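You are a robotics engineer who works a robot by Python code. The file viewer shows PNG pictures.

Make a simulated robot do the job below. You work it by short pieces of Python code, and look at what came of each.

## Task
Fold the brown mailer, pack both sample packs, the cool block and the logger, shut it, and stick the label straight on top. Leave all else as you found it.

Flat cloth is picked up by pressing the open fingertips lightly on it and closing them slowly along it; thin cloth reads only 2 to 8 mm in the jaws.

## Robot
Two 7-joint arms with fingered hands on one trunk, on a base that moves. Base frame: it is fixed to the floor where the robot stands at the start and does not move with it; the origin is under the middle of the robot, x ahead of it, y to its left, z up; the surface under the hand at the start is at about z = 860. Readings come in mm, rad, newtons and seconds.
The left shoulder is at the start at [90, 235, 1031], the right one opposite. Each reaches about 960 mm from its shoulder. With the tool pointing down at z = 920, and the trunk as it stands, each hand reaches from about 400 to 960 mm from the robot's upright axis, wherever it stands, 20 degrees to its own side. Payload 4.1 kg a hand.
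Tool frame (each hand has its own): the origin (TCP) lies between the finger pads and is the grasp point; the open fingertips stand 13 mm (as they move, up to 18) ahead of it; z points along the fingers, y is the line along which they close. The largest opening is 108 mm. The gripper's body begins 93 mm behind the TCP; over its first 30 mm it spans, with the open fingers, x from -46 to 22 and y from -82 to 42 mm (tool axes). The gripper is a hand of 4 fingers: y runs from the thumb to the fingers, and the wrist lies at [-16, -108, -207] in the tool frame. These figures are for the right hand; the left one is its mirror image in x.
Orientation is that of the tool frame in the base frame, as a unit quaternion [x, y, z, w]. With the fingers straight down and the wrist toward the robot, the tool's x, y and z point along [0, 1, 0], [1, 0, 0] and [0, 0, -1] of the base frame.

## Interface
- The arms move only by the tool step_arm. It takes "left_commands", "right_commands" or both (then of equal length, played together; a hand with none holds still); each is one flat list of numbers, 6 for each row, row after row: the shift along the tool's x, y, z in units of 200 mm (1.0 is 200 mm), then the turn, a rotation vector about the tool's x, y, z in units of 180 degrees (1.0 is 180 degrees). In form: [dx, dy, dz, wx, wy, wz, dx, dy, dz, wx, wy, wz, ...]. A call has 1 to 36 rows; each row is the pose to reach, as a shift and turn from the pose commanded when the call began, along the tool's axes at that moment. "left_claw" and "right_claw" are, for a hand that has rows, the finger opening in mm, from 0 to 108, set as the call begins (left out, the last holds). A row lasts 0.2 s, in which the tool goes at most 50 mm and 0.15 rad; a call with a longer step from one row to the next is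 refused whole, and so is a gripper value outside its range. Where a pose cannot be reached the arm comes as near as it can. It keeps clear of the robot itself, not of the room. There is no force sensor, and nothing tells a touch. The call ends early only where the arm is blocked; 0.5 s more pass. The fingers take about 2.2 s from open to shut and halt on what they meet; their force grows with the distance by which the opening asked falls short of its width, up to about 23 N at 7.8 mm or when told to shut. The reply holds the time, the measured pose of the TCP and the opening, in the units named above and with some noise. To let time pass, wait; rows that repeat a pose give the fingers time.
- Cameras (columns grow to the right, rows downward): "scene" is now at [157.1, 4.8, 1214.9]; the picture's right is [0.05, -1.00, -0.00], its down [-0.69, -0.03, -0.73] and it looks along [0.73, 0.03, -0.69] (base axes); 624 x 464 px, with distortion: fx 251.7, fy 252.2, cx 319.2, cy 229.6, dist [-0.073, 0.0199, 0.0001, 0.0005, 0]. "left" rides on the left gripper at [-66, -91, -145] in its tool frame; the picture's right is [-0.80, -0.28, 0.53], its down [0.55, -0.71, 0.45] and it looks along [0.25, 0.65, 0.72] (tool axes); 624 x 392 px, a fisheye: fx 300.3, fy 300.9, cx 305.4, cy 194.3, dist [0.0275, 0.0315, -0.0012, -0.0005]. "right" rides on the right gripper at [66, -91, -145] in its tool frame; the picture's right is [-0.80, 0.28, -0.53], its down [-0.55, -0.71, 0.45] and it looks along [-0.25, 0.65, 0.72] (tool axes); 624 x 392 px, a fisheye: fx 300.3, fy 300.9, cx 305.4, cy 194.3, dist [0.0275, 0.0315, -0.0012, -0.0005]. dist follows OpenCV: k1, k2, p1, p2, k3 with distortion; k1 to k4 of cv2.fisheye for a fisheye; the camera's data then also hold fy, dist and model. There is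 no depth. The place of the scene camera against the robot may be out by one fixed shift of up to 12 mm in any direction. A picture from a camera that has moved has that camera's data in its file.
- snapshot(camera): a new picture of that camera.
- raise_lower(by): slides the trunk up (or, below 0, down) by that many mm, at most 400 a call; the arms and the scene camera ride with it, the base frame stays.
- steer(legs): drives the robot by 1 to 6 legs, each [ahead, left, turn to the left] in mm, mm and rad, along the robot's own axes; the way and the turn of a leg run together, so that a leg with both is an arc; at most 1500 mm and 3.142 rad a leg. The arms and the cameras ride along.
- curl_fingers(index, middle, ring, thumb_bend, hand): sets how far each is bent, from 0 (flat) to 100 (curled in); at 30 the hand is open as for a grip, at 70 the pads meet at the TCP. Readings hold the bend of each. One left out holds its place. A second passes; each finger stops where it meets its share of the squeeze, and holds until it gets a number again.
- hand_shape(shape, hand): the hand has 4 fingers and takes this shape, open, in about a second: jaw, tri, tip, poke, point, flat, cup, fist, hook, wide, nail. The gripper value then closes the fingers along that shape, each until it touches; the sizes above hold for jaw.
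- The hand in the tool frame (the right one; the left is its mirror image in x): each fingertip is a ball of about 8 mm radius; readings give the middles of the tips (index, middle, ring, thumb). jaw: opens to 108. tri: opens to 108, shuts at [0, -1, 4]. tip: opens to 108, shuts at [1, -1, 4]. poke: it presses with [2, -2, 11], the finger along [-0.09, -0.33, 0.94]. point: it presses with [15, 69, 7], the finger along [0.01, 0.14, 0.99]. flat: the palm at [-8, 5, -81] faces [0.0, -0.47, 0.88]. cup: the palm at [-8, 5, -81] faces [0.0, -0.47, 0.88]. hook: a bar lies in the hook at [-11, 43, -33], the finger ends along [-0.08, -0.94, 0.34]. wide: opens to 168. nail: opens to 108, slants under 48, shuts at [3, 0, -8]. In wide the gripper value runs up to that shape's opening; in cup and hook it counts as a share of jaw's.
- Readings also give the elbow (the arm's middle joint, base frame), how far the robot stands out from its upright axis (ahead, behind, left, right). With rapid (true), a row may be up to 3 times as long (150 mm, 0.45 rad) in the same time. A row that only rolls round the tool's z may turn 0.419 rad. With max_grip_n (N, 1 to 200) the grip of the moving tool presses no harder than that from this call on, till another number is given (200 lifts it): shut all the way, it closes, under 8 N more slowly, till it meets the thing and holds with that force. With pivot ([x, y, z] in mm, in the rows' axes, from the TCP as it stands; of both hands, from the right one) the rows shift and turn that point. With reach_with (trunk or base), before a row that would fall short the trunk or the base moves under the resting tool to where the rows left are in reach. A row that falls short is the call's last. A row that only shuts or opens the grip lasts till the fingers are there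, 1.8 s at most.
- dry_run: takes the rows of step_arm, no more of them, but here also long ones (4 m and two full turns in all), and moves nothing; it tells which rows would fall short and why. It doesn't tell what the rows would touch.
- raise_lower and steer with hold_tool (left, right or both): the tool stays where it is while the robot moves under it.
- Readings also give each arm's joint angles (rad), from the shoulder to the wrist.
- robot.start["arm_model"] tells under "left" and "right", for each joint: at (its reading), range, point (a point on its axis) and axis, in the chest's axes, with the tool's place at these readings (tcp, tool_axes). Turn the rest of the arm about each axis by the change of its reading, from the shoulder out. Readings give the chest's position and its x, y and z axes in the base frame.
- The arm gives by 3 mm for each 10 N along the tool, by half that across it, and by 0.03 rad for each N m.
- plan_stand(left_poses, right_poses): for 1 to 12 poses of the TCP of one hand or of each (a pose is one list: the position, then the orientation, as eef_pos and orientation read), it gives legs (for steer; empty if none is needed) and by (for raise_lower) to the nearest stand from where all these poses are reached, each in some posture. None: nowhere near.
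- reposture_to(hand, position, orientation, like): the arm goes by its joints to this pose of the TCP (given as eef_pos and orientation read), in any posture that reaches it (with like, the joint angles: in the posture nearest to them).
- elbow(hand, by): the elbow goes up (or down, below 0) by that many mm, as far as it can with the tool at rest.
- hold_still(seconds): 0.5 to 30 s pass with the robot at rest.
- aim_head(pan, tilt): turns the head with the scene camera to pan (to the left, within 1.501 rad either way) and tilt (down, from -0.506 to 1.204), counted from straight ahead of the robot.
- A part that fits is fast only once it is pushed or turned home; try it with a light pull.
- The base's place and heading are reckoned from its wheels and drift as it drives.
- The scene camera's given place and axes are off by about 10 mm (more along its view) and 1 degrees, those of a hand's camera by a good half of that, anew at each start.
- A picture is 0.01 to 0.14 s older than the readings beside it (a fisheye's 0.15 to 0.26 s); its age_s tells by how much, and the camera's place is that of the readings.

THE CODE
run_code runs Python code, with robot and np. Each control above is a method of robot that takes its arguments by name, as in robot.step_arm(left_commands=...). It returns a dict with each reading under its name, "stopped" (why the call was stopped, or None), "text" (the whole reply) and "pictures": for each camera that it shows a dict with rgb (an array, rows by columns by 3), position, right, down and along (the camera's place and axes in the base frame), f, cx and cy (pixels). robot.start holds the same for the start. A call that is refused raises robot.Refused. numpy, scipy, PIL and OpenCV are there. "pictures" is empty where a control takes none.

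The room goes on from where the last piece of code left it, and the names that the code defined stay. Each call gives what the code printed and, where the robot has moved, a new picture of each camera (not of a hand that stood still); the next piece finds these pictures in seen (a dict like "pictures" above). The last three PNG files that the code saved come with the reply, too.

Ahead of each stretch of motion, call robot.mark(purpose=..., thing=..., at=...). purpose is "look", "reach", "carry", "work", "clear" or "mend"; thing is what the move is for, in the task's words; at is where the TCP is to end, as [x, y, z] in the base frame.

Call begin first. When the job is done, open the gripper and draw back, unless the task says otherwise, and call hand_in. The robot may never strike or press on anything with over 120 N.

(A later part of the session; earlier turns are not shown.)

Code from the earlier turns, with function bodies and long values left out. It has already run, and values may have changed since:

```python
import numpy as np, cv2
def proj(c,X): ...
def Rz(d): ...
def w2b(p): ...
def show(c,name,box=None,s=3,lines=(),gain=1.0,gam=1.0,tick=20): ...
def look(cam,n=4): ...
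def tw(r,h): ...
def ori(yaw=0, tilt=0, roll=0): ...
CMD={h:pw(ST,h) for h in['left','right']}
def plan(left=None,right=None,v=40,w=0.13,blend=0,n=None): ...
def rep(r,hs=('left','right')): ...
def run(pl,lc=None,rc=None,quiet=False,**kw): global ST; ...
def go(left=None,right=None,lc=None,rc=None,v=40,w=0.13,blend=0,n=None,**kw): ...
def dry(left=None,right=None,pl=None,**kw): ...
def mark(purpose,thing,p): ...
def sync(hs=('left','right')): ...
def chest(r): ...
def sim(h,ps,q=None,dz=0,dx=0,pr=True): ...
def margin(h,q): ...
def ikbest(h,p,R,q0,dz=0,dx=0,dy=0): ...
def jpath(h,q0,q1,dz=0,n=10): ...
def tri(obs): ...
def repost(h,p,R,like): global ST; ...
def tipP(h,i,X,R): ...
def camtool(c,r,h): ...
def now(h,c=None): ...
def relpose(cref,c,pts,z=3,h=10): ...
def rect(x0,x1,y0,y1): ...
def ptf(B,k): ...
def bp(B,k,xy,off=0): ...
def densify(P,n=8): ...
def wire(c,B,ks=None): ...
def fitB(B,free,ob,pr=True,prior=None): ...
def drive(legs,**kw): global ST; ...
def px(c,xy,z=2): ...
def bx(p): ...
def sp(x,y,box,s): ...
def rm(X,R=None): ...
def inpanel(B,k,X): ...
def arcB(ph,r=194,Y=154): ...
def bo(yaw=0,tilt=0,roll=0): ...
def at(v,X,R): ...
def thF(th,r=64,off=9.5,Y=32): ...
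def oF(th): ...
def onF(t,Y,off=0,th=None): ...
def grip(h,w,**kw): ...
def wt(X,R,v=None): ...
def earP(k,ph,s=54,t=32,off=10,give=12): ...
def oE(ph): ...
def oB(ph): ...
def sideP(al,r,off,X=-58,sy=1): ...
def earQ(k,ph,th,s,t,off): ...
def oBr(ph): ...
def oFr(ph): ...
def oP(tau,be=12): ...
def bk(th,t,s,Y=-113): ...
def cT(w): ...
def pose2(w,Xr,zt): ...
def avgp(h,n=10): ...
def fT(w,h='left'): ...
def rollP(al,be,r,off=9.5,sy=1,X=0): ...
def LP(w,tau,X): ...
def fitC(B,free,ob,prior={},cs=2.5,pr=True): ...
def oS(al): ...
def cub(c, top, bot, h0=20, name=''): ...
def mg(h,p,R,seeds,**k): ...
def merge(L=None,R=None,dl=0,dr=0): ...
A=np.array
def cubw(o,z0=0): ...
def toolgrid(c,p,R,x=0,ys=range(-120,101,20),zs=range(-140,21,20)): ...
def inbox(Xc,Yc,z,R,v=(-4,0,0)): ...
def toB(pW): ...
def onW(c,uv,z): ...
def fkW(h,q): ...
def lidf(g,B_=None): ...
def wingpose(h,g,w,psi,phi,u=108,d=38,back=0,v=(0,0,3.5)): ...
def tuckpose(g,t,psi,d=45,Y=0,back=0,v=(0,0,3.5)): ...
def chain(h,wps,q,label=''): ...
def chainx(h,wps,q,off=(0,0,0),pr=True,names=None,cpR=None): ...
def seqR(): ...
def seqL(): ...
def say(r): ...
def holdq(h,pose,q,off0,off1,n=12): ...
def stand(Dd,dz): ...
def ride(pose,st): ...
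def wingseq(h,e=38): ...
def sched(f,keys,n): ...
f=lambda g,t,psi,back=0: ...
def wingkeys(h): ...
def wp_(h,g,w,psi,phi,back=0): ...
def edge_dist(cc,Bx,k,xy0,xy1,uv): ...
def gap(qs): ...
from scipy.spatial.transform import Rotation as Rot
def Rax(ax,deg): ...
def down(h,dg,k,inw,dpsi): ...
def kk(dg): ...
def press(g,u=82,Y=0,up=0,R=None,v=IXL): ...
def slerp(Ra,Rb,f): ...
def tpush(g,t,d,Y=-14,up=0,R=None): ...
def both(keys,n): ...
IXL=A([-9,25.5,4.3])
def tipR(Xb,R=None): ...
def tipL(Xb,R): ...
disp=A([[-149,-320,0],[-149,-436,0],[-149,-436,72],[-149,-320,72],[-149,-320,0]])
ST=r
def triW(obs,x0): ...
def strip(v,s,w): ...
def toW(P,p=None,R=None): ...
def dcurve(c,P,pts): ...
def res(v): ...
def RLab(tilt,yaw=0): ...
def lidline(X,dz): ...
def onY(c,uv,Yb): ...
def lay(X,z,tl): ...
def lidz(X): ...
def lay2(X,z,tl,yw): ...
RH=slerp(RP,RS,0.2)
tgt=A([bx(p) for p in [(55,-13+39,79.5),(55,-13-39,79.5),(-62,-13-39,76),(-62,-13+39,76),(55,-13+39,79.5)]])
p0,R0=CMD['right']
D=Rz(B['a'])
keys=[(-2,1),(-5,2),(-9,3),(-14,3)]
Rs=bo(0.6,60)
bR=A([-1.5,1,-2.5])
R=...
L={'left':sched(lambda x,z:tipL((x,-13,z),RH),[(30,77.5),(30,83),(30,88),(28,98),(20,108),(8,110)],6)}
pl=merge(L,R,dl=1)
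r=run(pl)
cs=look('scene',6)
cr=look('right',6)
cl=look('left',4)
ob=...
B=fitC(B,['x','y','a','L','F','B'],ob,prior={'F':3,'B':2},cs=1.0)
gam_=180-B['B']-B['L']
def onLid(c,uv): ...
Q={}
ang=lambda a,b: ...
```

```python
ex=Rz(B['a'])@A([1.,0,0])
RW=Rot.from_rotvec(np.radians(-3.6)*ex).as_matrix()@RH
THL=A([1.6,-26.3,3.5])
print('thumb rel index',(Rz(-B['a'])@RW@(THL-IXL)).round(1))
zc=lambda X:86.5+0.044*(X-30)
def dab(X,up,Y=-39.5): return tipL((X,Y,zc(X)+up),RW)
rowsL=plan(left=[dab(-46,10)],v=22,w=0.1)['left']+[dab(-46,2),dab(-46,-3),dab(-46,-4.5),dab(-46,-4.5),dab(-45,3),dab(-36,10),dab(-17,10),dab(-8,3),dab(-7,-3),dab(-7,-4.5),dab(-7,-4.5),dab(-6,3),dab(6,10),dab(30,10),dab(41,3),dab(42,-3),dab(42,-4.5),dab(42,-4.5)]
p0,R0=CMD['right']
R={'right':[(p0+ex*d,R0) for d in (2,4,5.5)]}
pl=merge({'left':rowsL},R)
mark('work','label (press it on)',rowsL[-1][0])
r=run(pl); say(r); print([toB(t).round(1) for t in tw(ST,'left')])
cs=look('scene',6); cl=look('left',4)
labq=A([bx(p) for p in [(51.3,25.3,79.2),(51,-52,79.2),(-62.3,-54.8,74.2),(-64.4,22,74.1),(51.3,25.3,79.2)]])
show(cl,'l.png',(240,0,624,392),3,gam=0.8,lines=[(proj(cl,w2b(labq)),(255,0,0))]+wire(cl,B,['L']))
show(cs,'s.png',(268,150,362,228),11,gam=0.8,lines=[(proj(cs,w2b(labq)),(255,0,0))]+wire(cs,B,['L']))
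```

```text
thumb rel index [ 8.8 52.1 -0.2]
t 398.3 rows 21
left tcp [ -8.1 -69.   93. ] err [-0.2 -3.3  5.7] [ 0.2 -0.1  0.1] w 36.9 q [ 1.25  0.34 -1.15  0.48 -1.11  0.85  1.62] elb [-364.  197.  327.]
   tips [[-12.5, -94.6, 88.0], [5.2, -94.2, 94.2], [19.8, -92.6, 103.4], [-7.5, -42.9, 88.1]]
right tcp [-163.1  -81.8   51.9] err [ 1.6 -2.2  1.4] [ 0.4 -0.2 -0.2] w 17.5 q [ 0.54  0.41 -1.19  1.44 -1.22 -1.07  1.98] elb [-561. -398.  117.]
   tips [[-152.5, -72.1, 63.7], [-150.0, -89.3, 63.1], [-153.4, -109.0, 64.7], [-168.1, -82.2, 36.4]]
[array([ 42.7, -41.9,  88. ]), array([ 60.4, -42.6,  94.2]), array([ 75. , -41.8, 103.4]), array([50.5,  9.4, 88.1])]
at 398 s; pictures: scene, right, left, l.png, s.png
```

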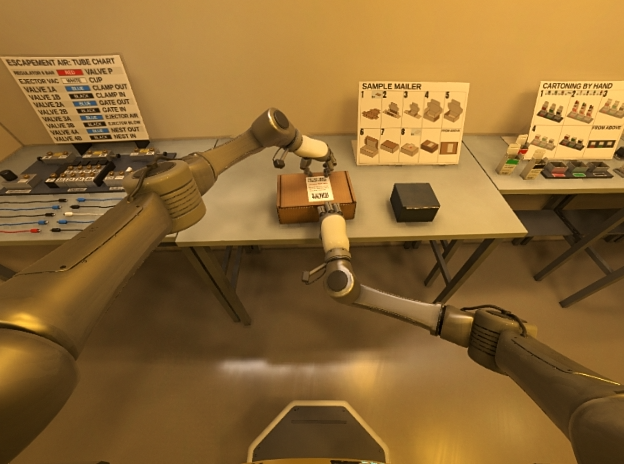

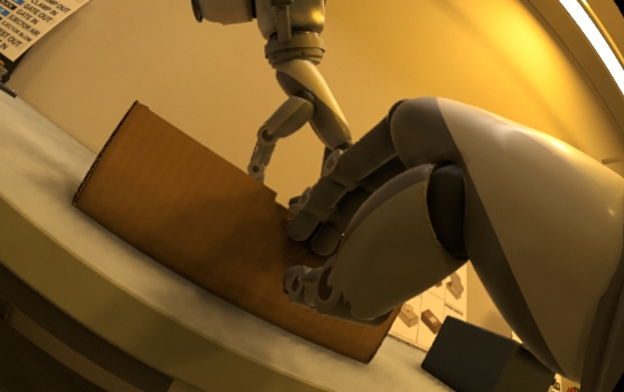

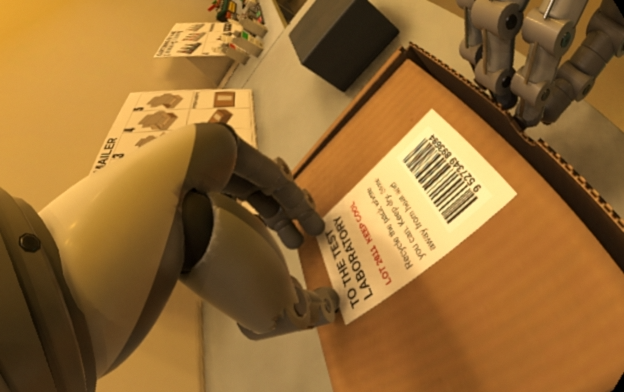

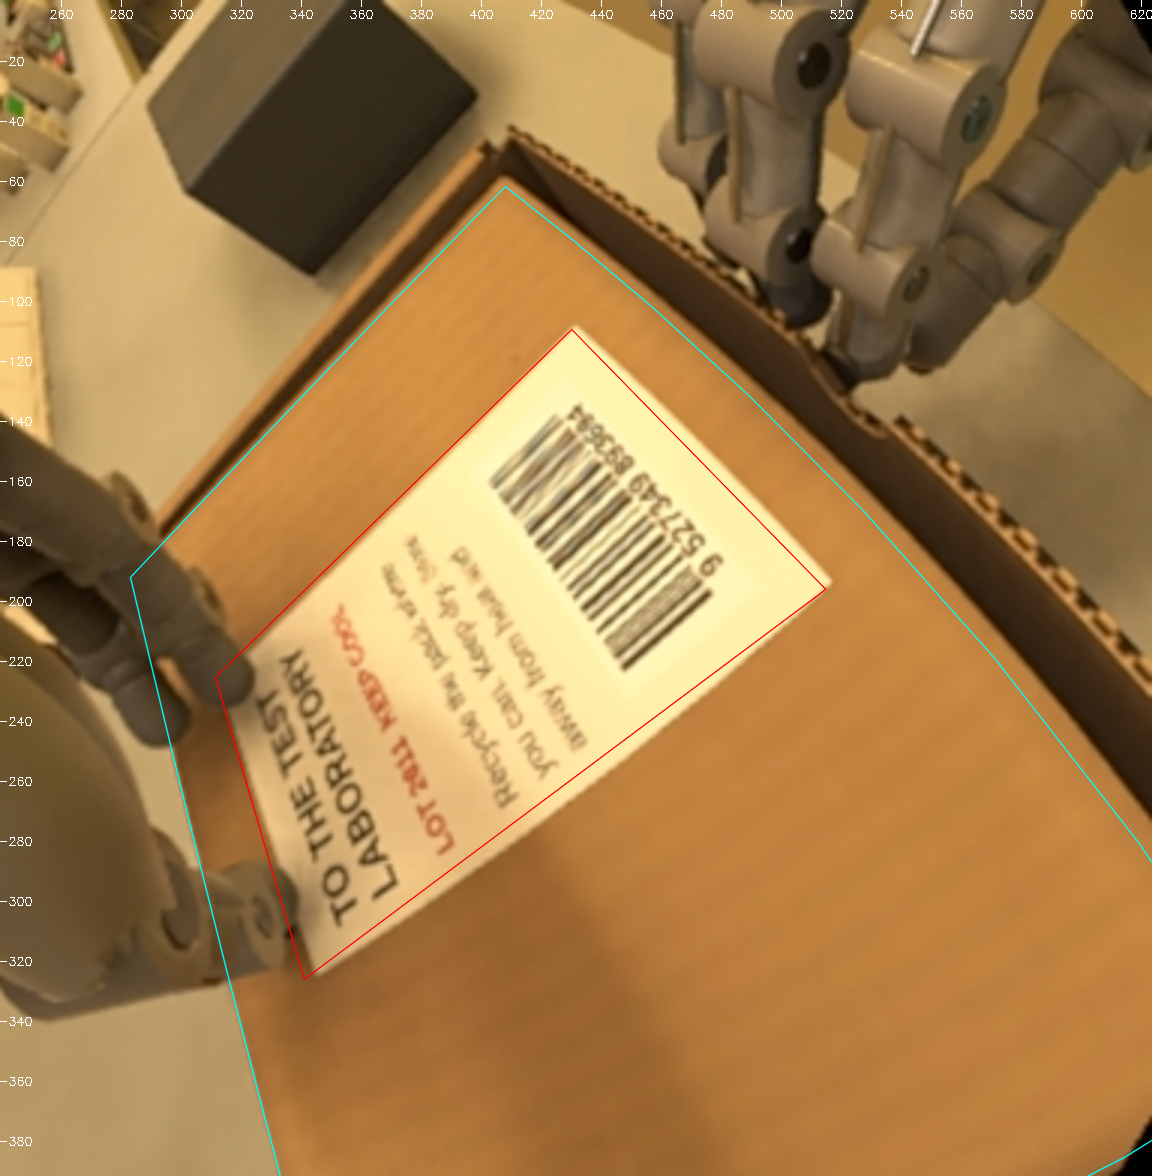

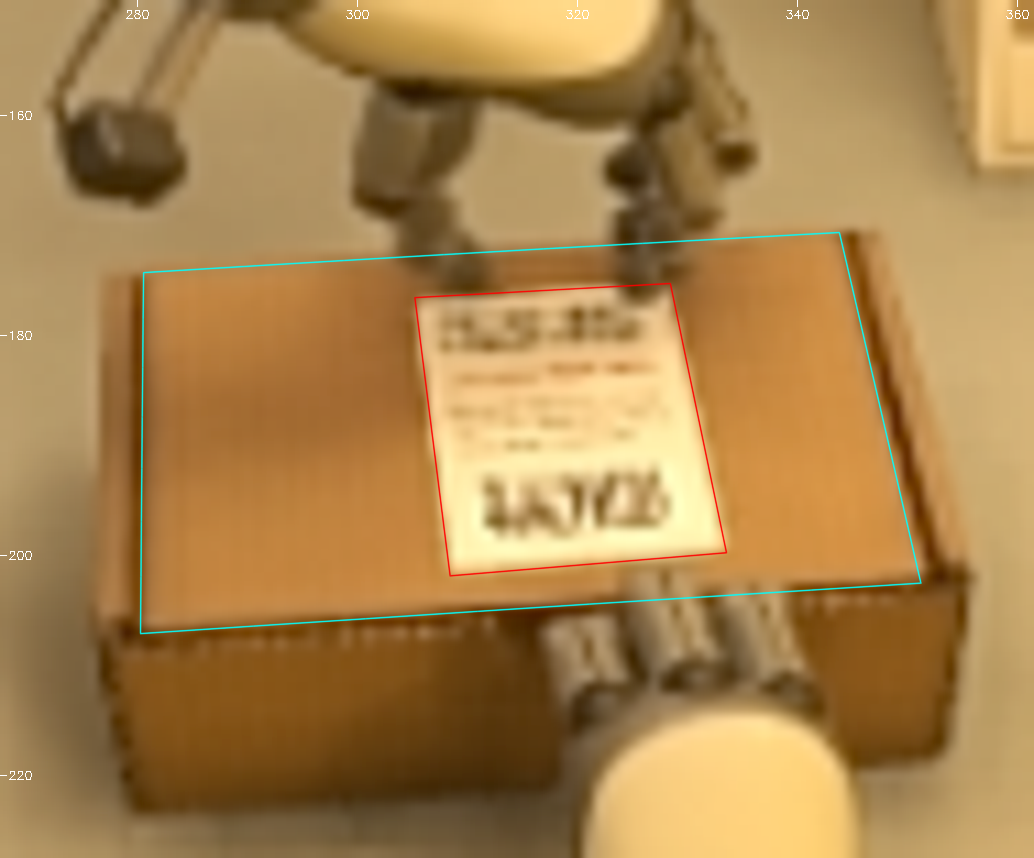

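```python
rowsL=[dab(41,-2.5),dab(36,-2.2),dab(31,-2.2),dab(26,-2.2)]
mark('work','label (smooth it)',rowsL[-1][0])
r=run({'left':rowsL}); say(r); print([toB(t).round(1) for t in tw(ST,'left')]); rep(r,['right'])
cs=look('scene',6); cl=look('left',4)
show(cl,'l.png',(240,0,624,392),3,gam=0.8,lines=[(proj(cl,w2b(labq)),(255,0,0))]+wire(cl,B,['L']))
show(cs,'s.png',(268,150,362,228),11,gam=0.8,lines=[(proj(cs,w2b(labq)),(255,0,0))]+wire(cs,B,['L']))
```

```text
t 399.5 rows 4
left tcp [-22.9 -68.3  91.7] err [ 1.  -1.7  2.8] [ 0.1 -0.3 -0. ] w 36.5 q [ 1.23  0.41 -1.17  0.65 -1.15  0.81  1.72] elb [-368.  226.  325.]
   tips [[-27.3, -93.9, 86.7], [-9.7, -93.6, 93.0], [5.0, -92.0, 102.2], [-22.2, -41.8, 87.2]]
[array([ 27.9, -40.4,  86.7]), array([ 45.5, -41.1,  93. ]), array([ 60.2, -40.3, 102.2]), array([35.8, 11.2, 87.2])]
right tcp [-162.7  -81.8   51.7] err [ 2.  -2.2  1.2] [ 0.4 -0.2 -0.2] w 17.5 q [ 0.54  0.41 -1.19  1.44 -1.22 -1.07  1.98] elb [-561. -398.  117.]
   tips [[-152.1, -72.1, 63.5], [-149.5, -89.3, 62.9], [-153.0, -109.0, 64.5], [-167.7, -82.2, 36.2]]
at 399 s; pictures: scene, left, l.png, s.png
```

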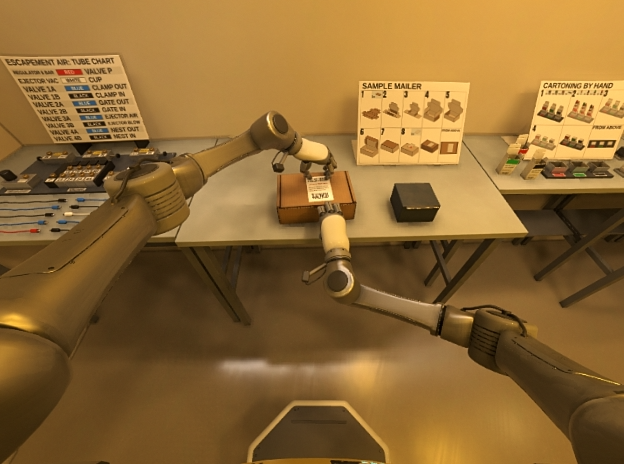

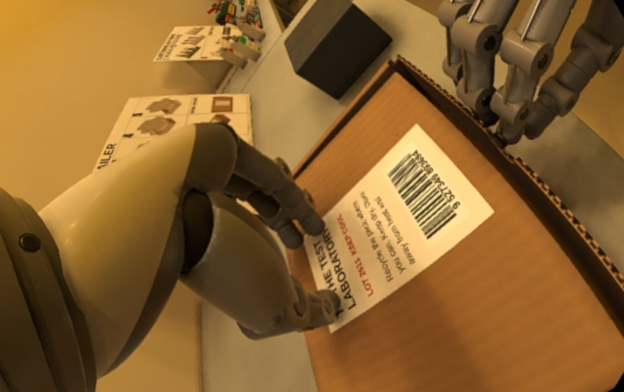

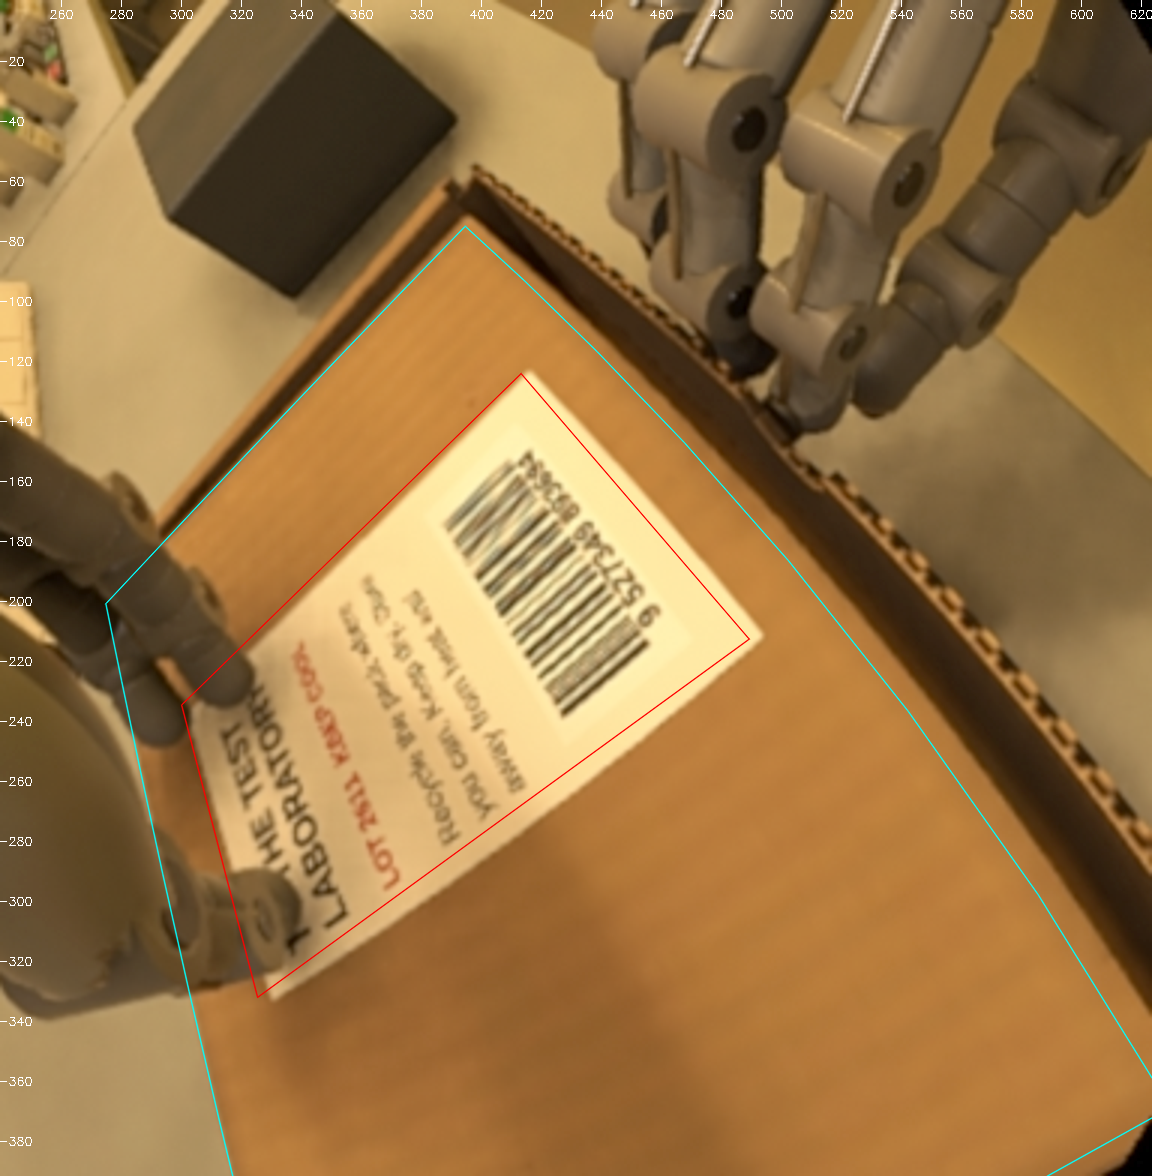

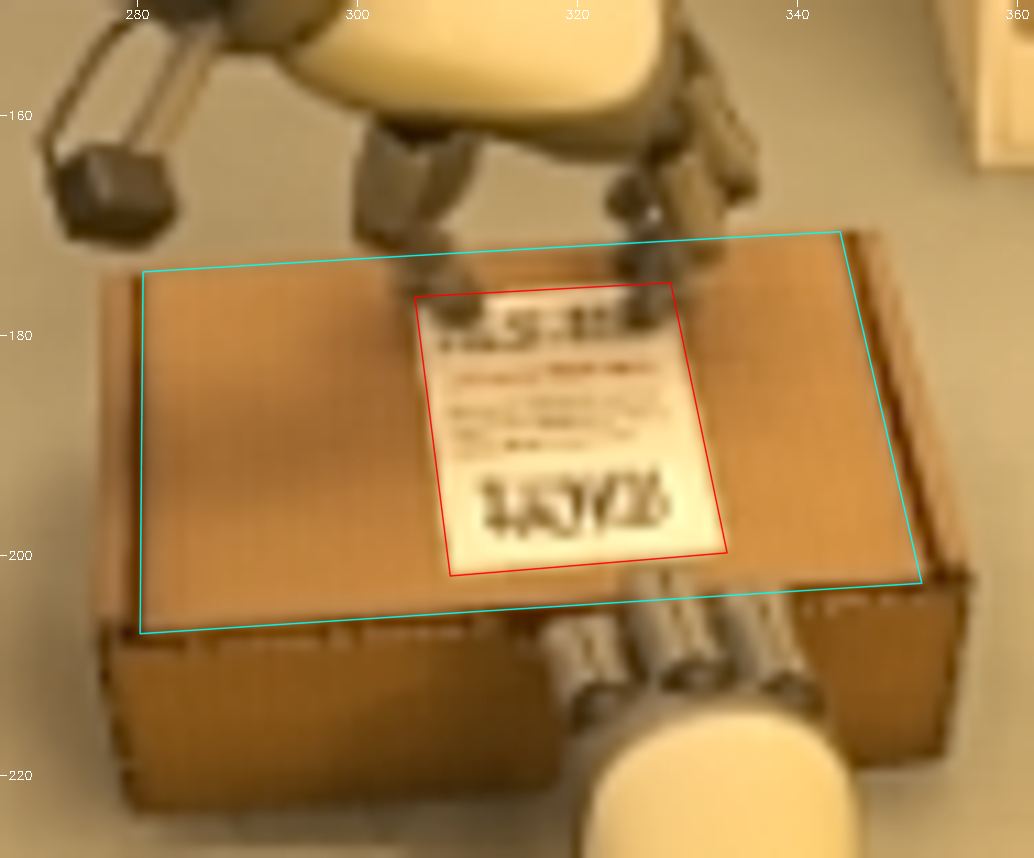

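```python
rowsL=[dab(X,-3.5) for X in (18,8,-3,-14,-25,-36,-46,-54,-58)]
mark('work','label (smooth it)',rowsL[-1][0])
r=run({'left':rowsL}); say(r); print([toB(t).round(1) for t in tw(ST,'left')]); rep(r,['right'])
cs=look('scene',6); cl=look('left',4)
show(cl,'l.png',(240,0,624,392),3,gam=0.8,lines=[(proj(cl,w2b(labq)),(255,0,0))]+wire(cl,B,['L']))
show(cs,'s.png',(268,150,362,228),11,gam=0.8,lines=[(proj(cs,w2b(labq)),(255,0,0))]+wire(cs,B,['L']))
```

```text
t 401.7 rows 9
left tcp [-106.1  -70.6   90.7] err [1.7 0.5 6.8] [ 0.2 -0.4  0. ] w 35.1 q [ 1.18  0.61 -1.26  1.13 -1.35  0.66  2.1 ] elb [-379.  301.  334.]
   tips [[-110.5, -96.2, 85.7], [-92.9, -95.9, 92.0], [-78.3, -94.3, 101.2], [-105.4, -44.5, 86.5]]
[array([-55.3, -38.2,  85.7]), array([-37.7, -38.9,  92. ]), array([-23. , -38.1, 101.2]), array([-47.4,  13.1,  86.5])]
right tcp [-164.3  -79.2   52.7] err [0.3 0.3 2.2] [ 0.5 -0.4 -0. ] w 18.5 q [ 0.54  0.41 -1.19  1.43 -1.22 -1.07  1.98] elb [-559. -398.  120.]
   tips [[-154.3, -70.1, 62.9], [-152.3, -89.2, 64.7], [-154.7, -106.4, 65.5], [-169.4, -79.6, 37.2]]
at 402 s; pictures: scene, left, l.png, s.png
```

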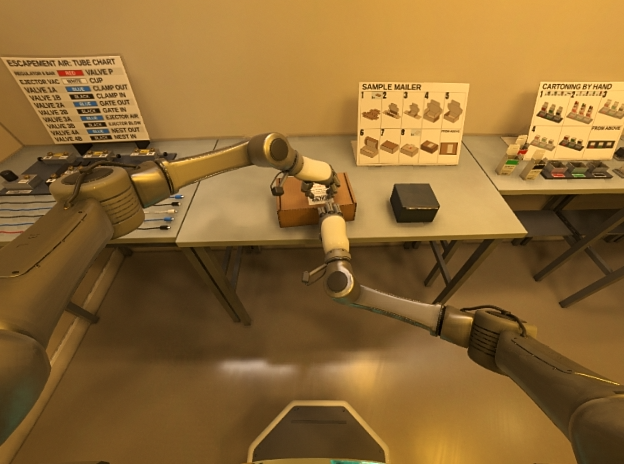

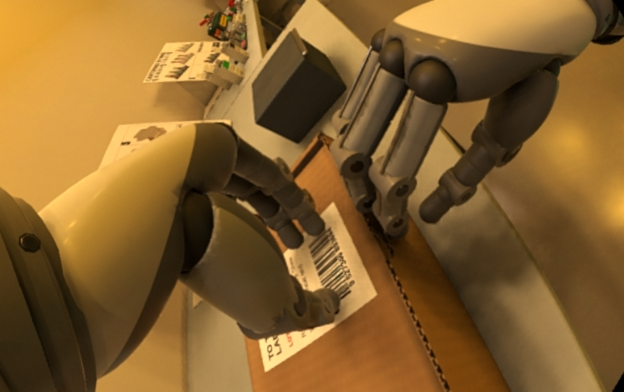

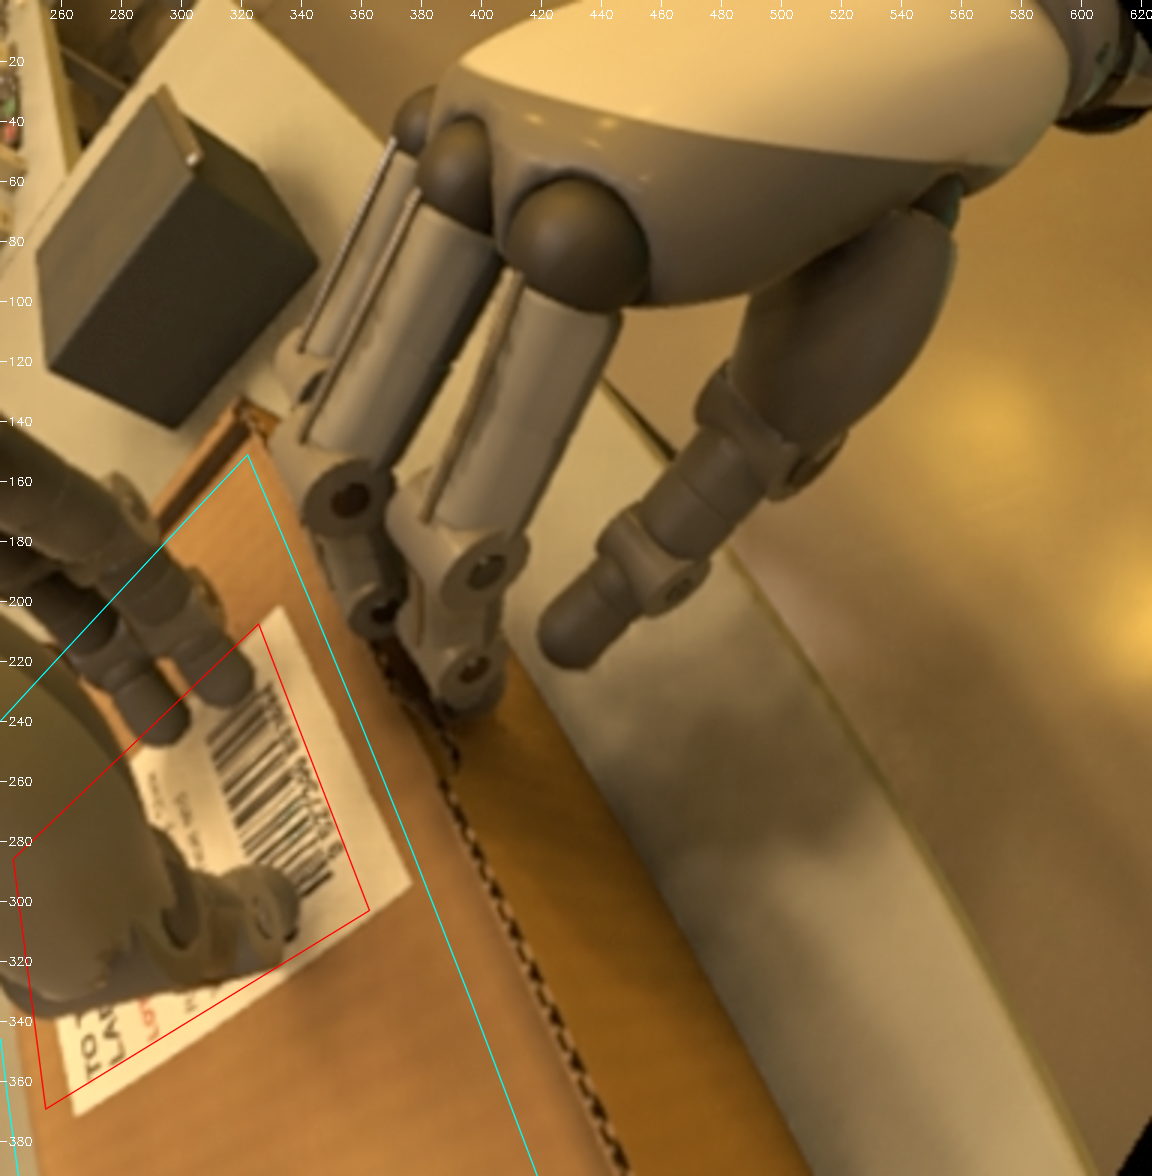

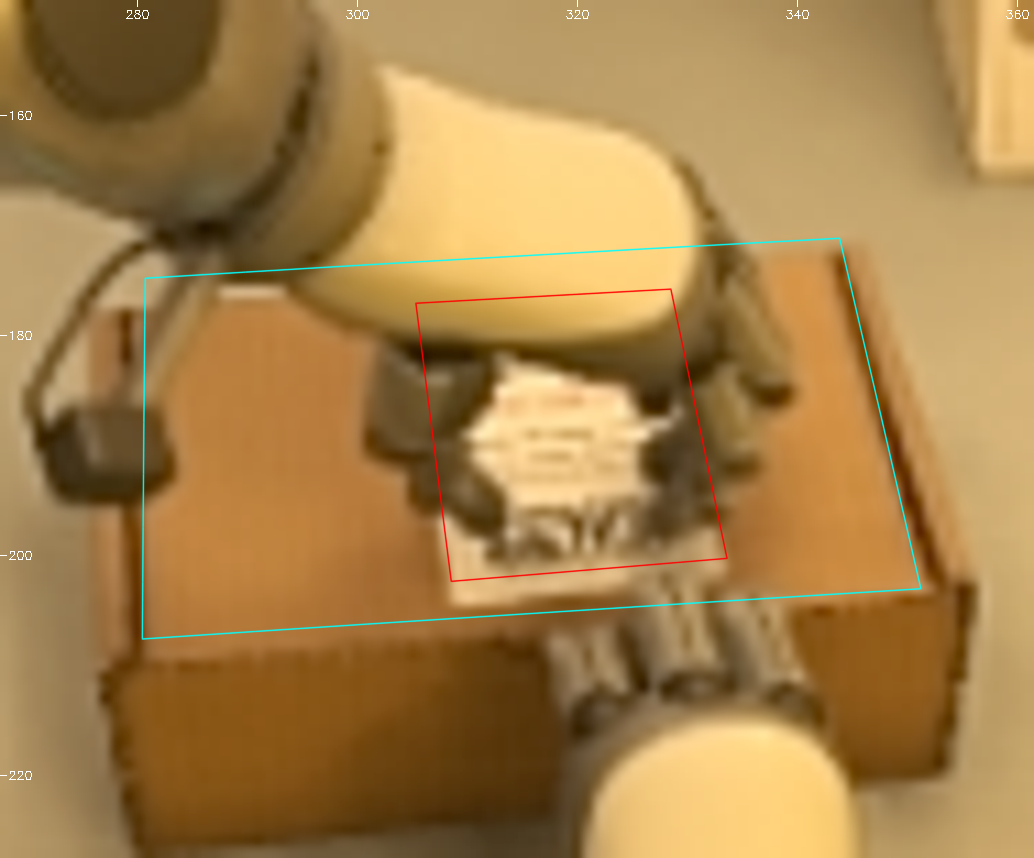

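```python
zc=lambda X:86.8+0.025*(X-30)
rowsL=[dab(-56,6,-38),dab(-38,12,-31),dab(-8,13,-22),dab(22,11,-16),dab(36,4,-14),dab(37,-3,-14)]+[dab(X,-3.5,-14) for X in (31,21,9,-4,-17,-30,-42,-53,-60,-62)]
mark('work','label (smooth it)',rowsL[-1][0])
r=run({'left':rowsL}); say(r); print([toB(t).round(1) for t in tw(ST,'left')]); rep(r,['right'])
cs=look('scene',6); cl=look('left',4)
show(cl,'l.png',(240,100,540,392),3.5,gam=0.8)
show(cs,'s.png',(268,150,362,238),11,gam=0.8)
```

```text
t 405.4 rows 16
left tcp [-111.5  -44.9   87.9] err [1.7 1.  2.1] [ 0.  -0.3  0.1] w 37.6 q [ 1.16  0.67 -1.25  1.19 -1.34  0.66  2.08] elb [-388.  325.  332.]
   tips [[-115.8, -70.5, 82.9], [-98.1, -70.2, 89.2], [-83.5, -68.6, 98.4], [-110.7, -17.0, 84.0]]
[array([-59.2, -12.3,  82.9]), array([-41.5, -12.9,  89.2]), array([-26.9, -12.1,  98.4]), array([-51.2,  40.8,  84. ])]
right tcp [-164.7  -81.8   52.7] err [-0.1 -2.2  2.2] [ 0.4 -0.4 -0.3] w 18.5 q [ 0.54  0.41 -1.19  1.43 -1.22 -1.07  1.98] elb [-559. -398.  120.]
   tips [[-153.1, -72.8, 64.8], [-153.6, -91.5, 63.4], [-155.1, -109.0, 65.5], [-169.7, -82.2, 37.2]]
at 405 s; pictures: scene, left, l.png, s.png
```

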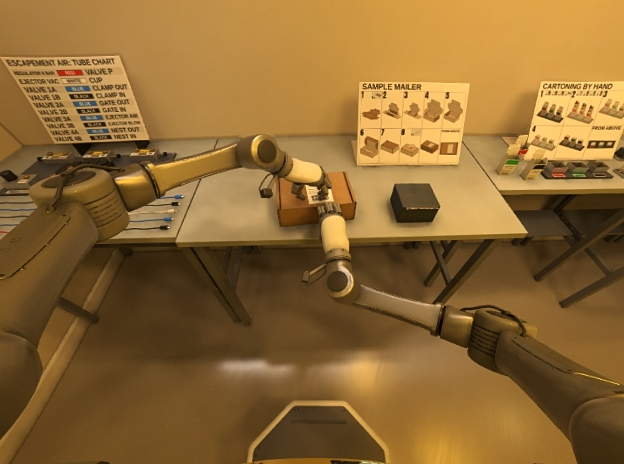

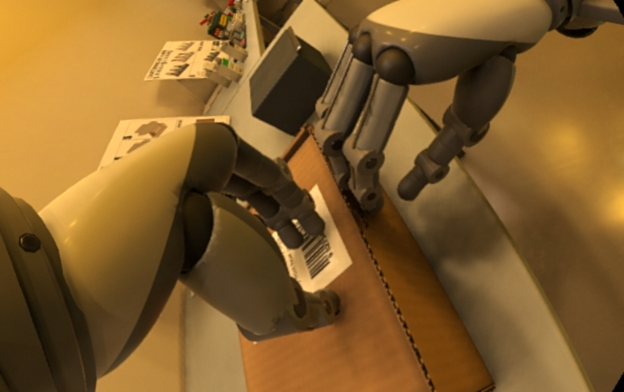

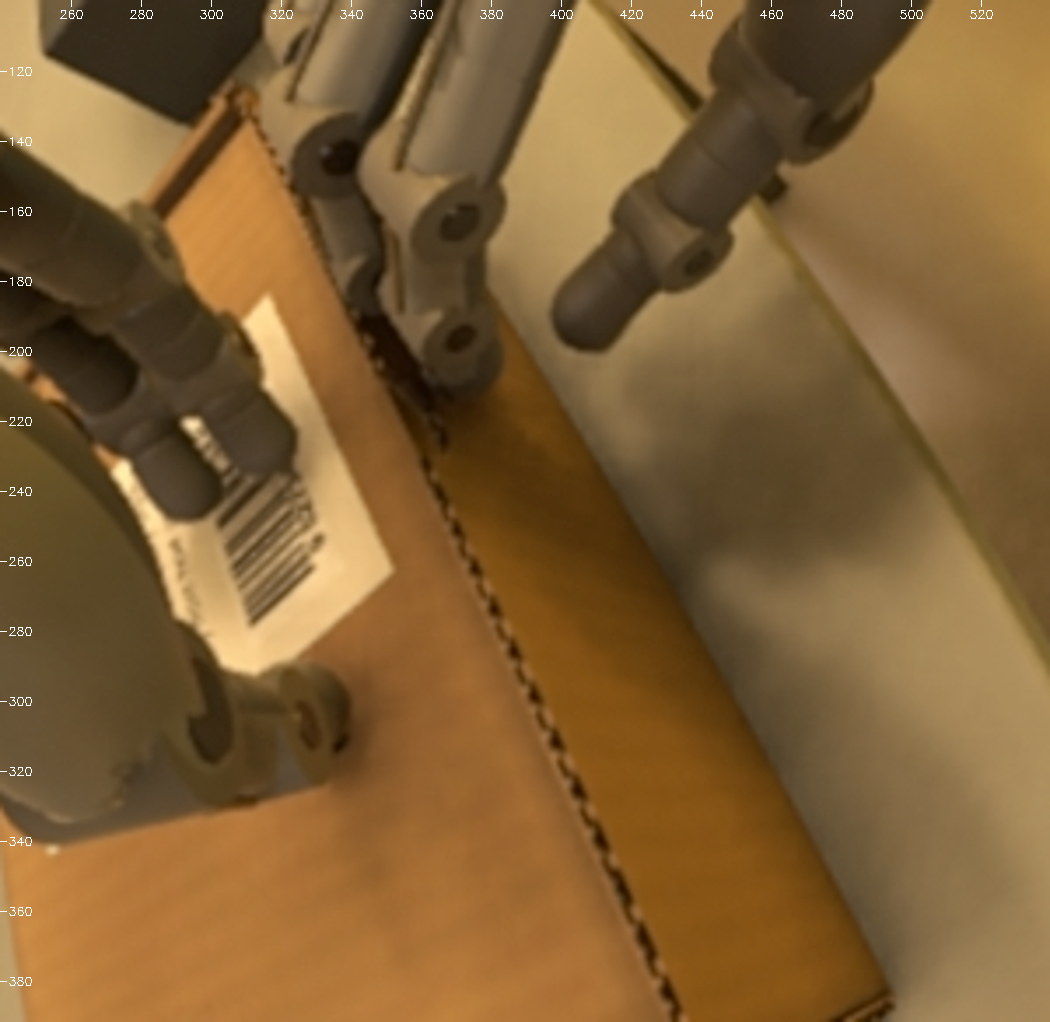

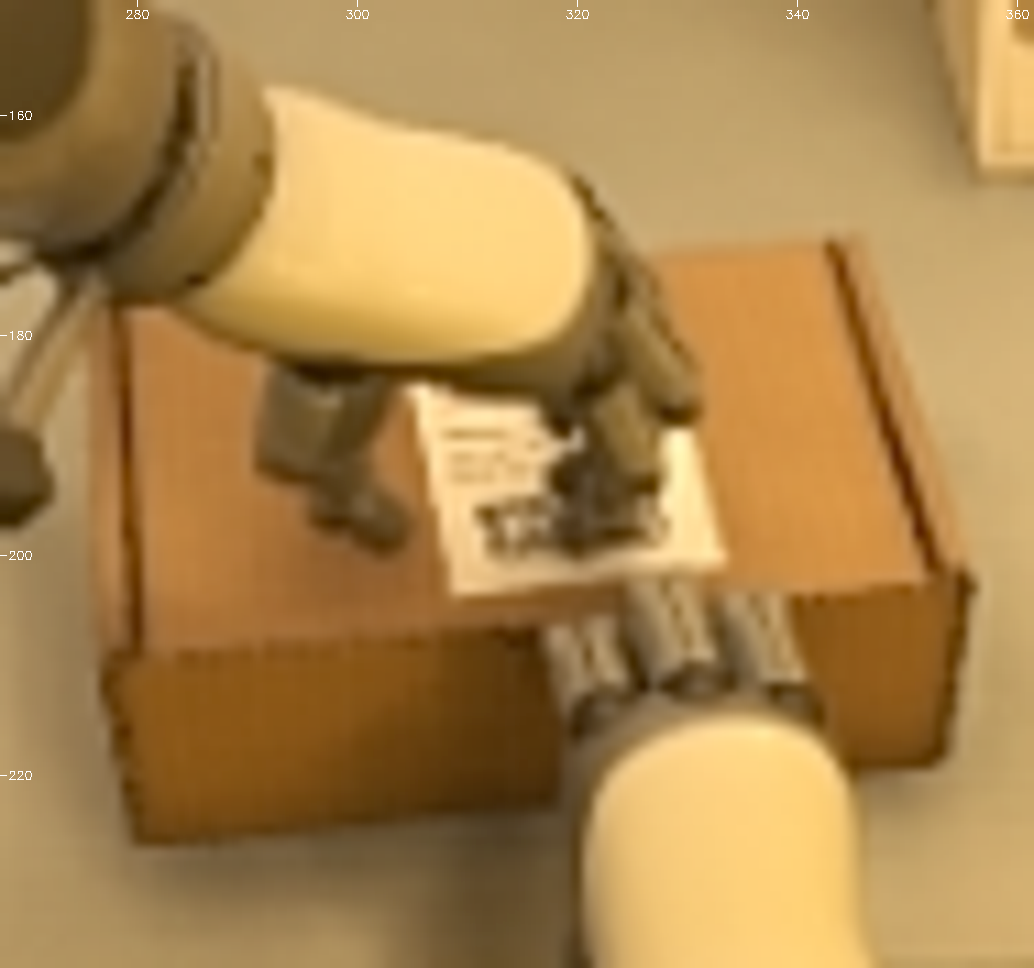

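```python
pL,RL_=CMD['left']; pR,RR_=CMD['right']
pl=plan(left=[(pL+[0,4,45],RL_),(A([-110,110,235.]),RL_)],right=[(pR+[-45,-3,8],RR_),(A([-290,-190,190.]),ori(8,48))],v=38,w=0.1,blend=30)
chainx('left',[CMD['left'],pl['left'][-1]],ST['left_joint angles']); chainx('right',[CMD['right'],pl['right'][2],pl['right'][-1]],ST['right_joint angles'])
mark('clear','mailer',pl['right'][-1][0])
r=run(pl,lc=70,rc=70); say(r)
cs=look('scene',8); cl=look('left',6); cr=look('right',6)
show(cs,'s.png',(265,155,365,238),11,gam=0.8,tick=10)
show(cl,'l.png',None,2,gam=0.8)
show(cr,'r.png',None,2,gam=0.7)
```

```text
1 [-110.  110.  235.] [ 1.19  1.01 -1.1   1.31 -1.13  0.92  1.94] mar 0.94 err 0.1 elb [-432.  428.  407.] wr [-166.  230.  428.]
1 [-233. -114.   97.] [ 0.43  0.55 -1.17  1.81 -1.1  -1.1   1.74] mar 0.71 err 0.0 elb [-598. -454.  123.] wr [-463. -150.  121.]
2 [-290. -190.  190.] [ 0.41  0.84 -1.09  2.32 -0.72 -1.19  1.46] mar 0.2 err 0.0 elb [-622. -546.  183.] wr [-512. -237.  248.]
t 407.7 rows 7
left tcp [-111.9  107.2  236.9] err [-1.9 -2.8  1.9] [-0.1 -0.   0.2] w 67.3 q [ 1.2   1.03 -1.1   1.34 -1.14  0.92  1.96] elb [-432.  431.  408.]
   tips [[-116.5, 64.8, 233.0], [-99.4, 66.2, 239.4], [-81.9, 66.7, 249.4], [-110.9, 150.4, 233.5]]
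right tcp [-289.5 -191.8  192.5] err [ 0.5 -1.8  2.5] [ 0.5 -0.3 -0.2] w 68.4 q [ 0.41  0.85 -1.09  2.33 -0.72 -1.19  1.46] elb [-625. -548.  178.]
   tips [[-260.9, -179.2, 221.7], [-257.3, -197.6, 222.1], [-258.0, -215.5, 224.2], [-315.7, -199.8, 158.4]]
at 408 s; pictures: scene, right, left, s.png, l.png, r.png
```

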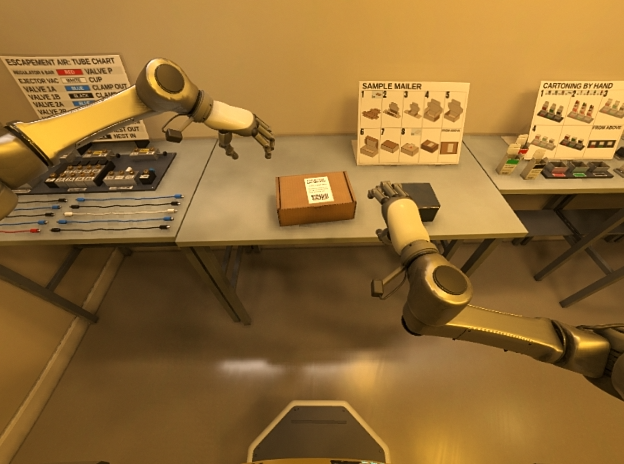

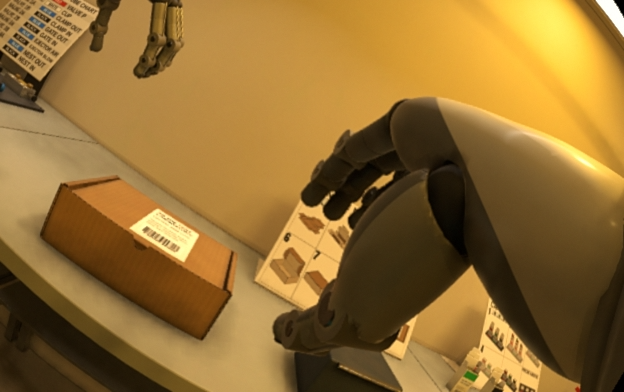

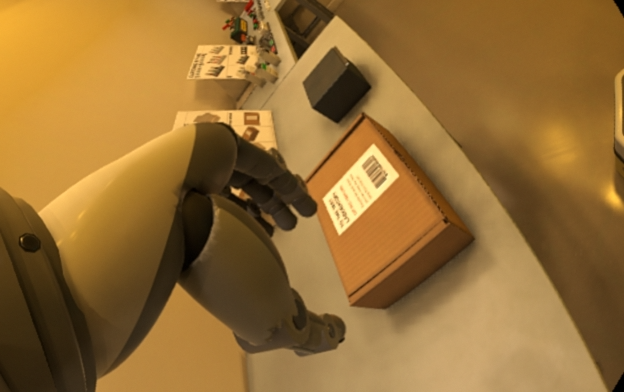

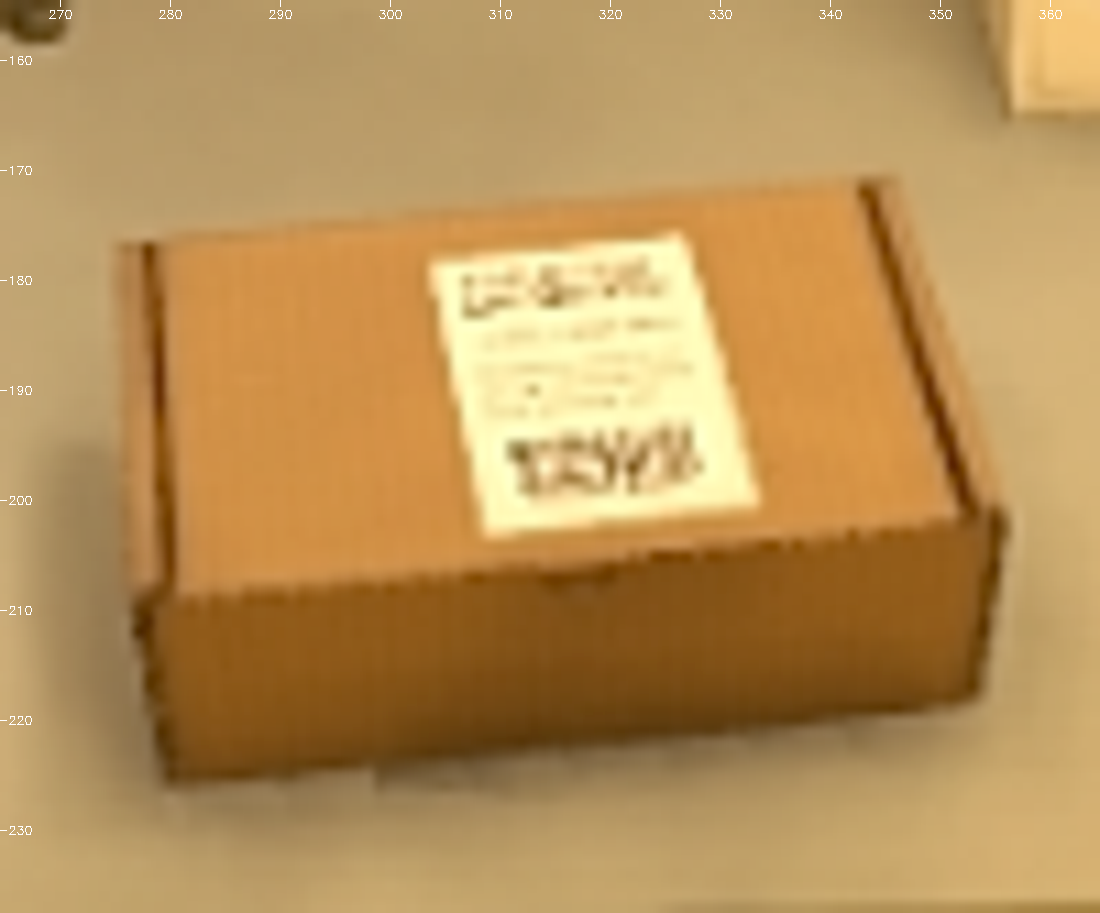

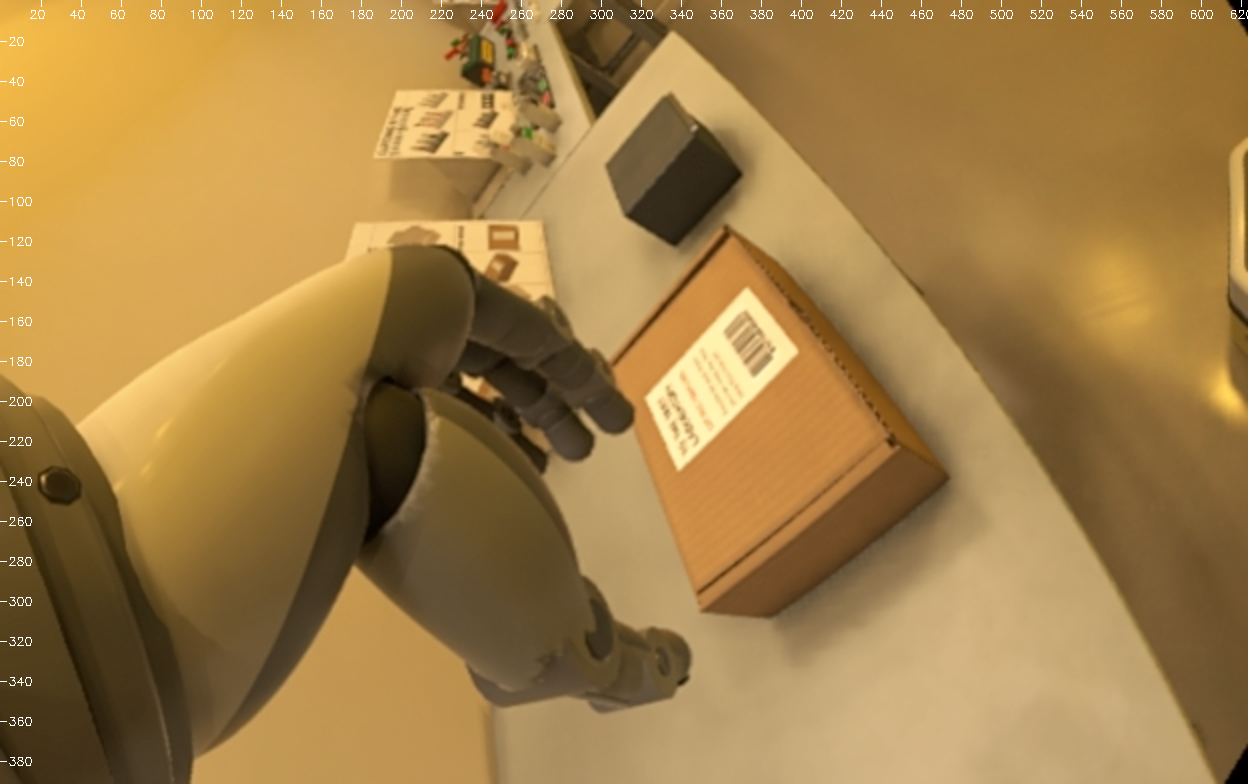

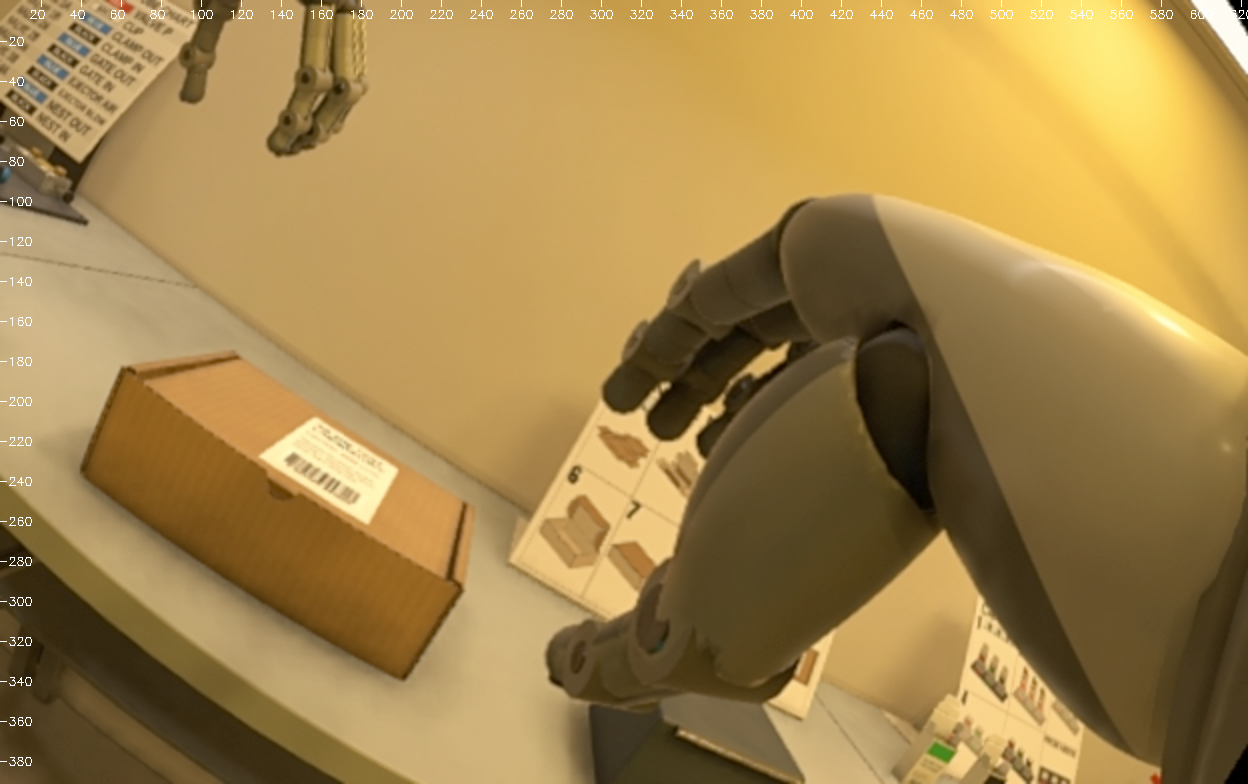

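```python
r=robot.hold_still(seconds=2); ST=r
cs=look('scene',8); cl=look('left',6); cr=look('right',6)
ob=[(cs,'L',(303,107),(280.6,208.8)),(cs,'L',(303,-107),(351.7,201.7)),(cs,'L',(154,107),(278.7,176.4)),(cs,'L',(154,-107),(342.6,171)),(cs,'base',(-79,119),(279.3,226)),(cs,'base',(-79,-119),(353.5,218)),
    (cl,'L',(154,107),(348,297)),(cl,'base',(-79,119),(474,238.5)),(cl,'base',(79,119),(384,308)),(cr,'base',(-79,119),(40,234)),(cr,'base',(-79,-119),(202,339.5)),(cr,'L',(154,107),(118,179)),(cr,'L',(154,-107),(231,251))]
B=fitC(B,['x','y','a','L','B'],ob,prior={'B':2})
print('gamma',round(180-B['B']-B['L'],1))
for c,pts in [(cl,[(339,235),(321.5,198.5),(373.5,143),(398.5,174.5)]),(cs,[(303.5,178.3),(326.8,175.8),(333.6,200.5),(308.5,203.5)])]:
    q=[onLid(c,uv) for uv in pts]; print(c['cam'],[p[:2].round(0).tolist() for p in q],'angles',ang(q[0],q[3]),ang(q[1],q[2]))
print('dispenser',[onW(cs,uv,72).round(0).tolist() for uv in [(428.7,182.8)]])
show(cl,'l.png',(290,100,490,320),5,gam=0.8,tick=10)
show(cr,'r.png',(30,160,250,350),5,gam=0.7,tick=10)
show(cs,'s.png',(150,70,624,260),2.5,gam=0.8,lines=[proj(cs,w2b(disp))])
```

```text
{'x': -64.3, 'y': -53.4, 'a': 5.9, 'L': 86.4, 'B': 94.5} z 1.8 cam [('scene', array([-0.7, -0.6, -0.7])), ('left', array([-0.3,  0.7,  0.8])), ('right', array([ 1.1, -0. ,  1.9]))] res [-0.   0.   0.3  0.   0.1  0.  -0.3 -0.2  0.2  0.  -0.1  0.3 -0.1 -2.8  0.3  0.2 -0.2  1.4 -0.2  1.7 -0.3  0.   3.1 -0.5 -0.2 -1.6]
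gamma -0.9
left [[49.0, 27.0], [53.0, -50.0], [-63.0, -49.0], [-65.0, 24.0]] angles 1.5 -0.4
scene [[50.0, 27.0], [52.0, -50.0], [-65.0, -52.0], [-68.0, 24.0]] angles 1.7 1.0
dispenser [[-43.0, -434.0, 72.0]]
at 410 s; pictures: scene, l.png, r.png, s.png
```

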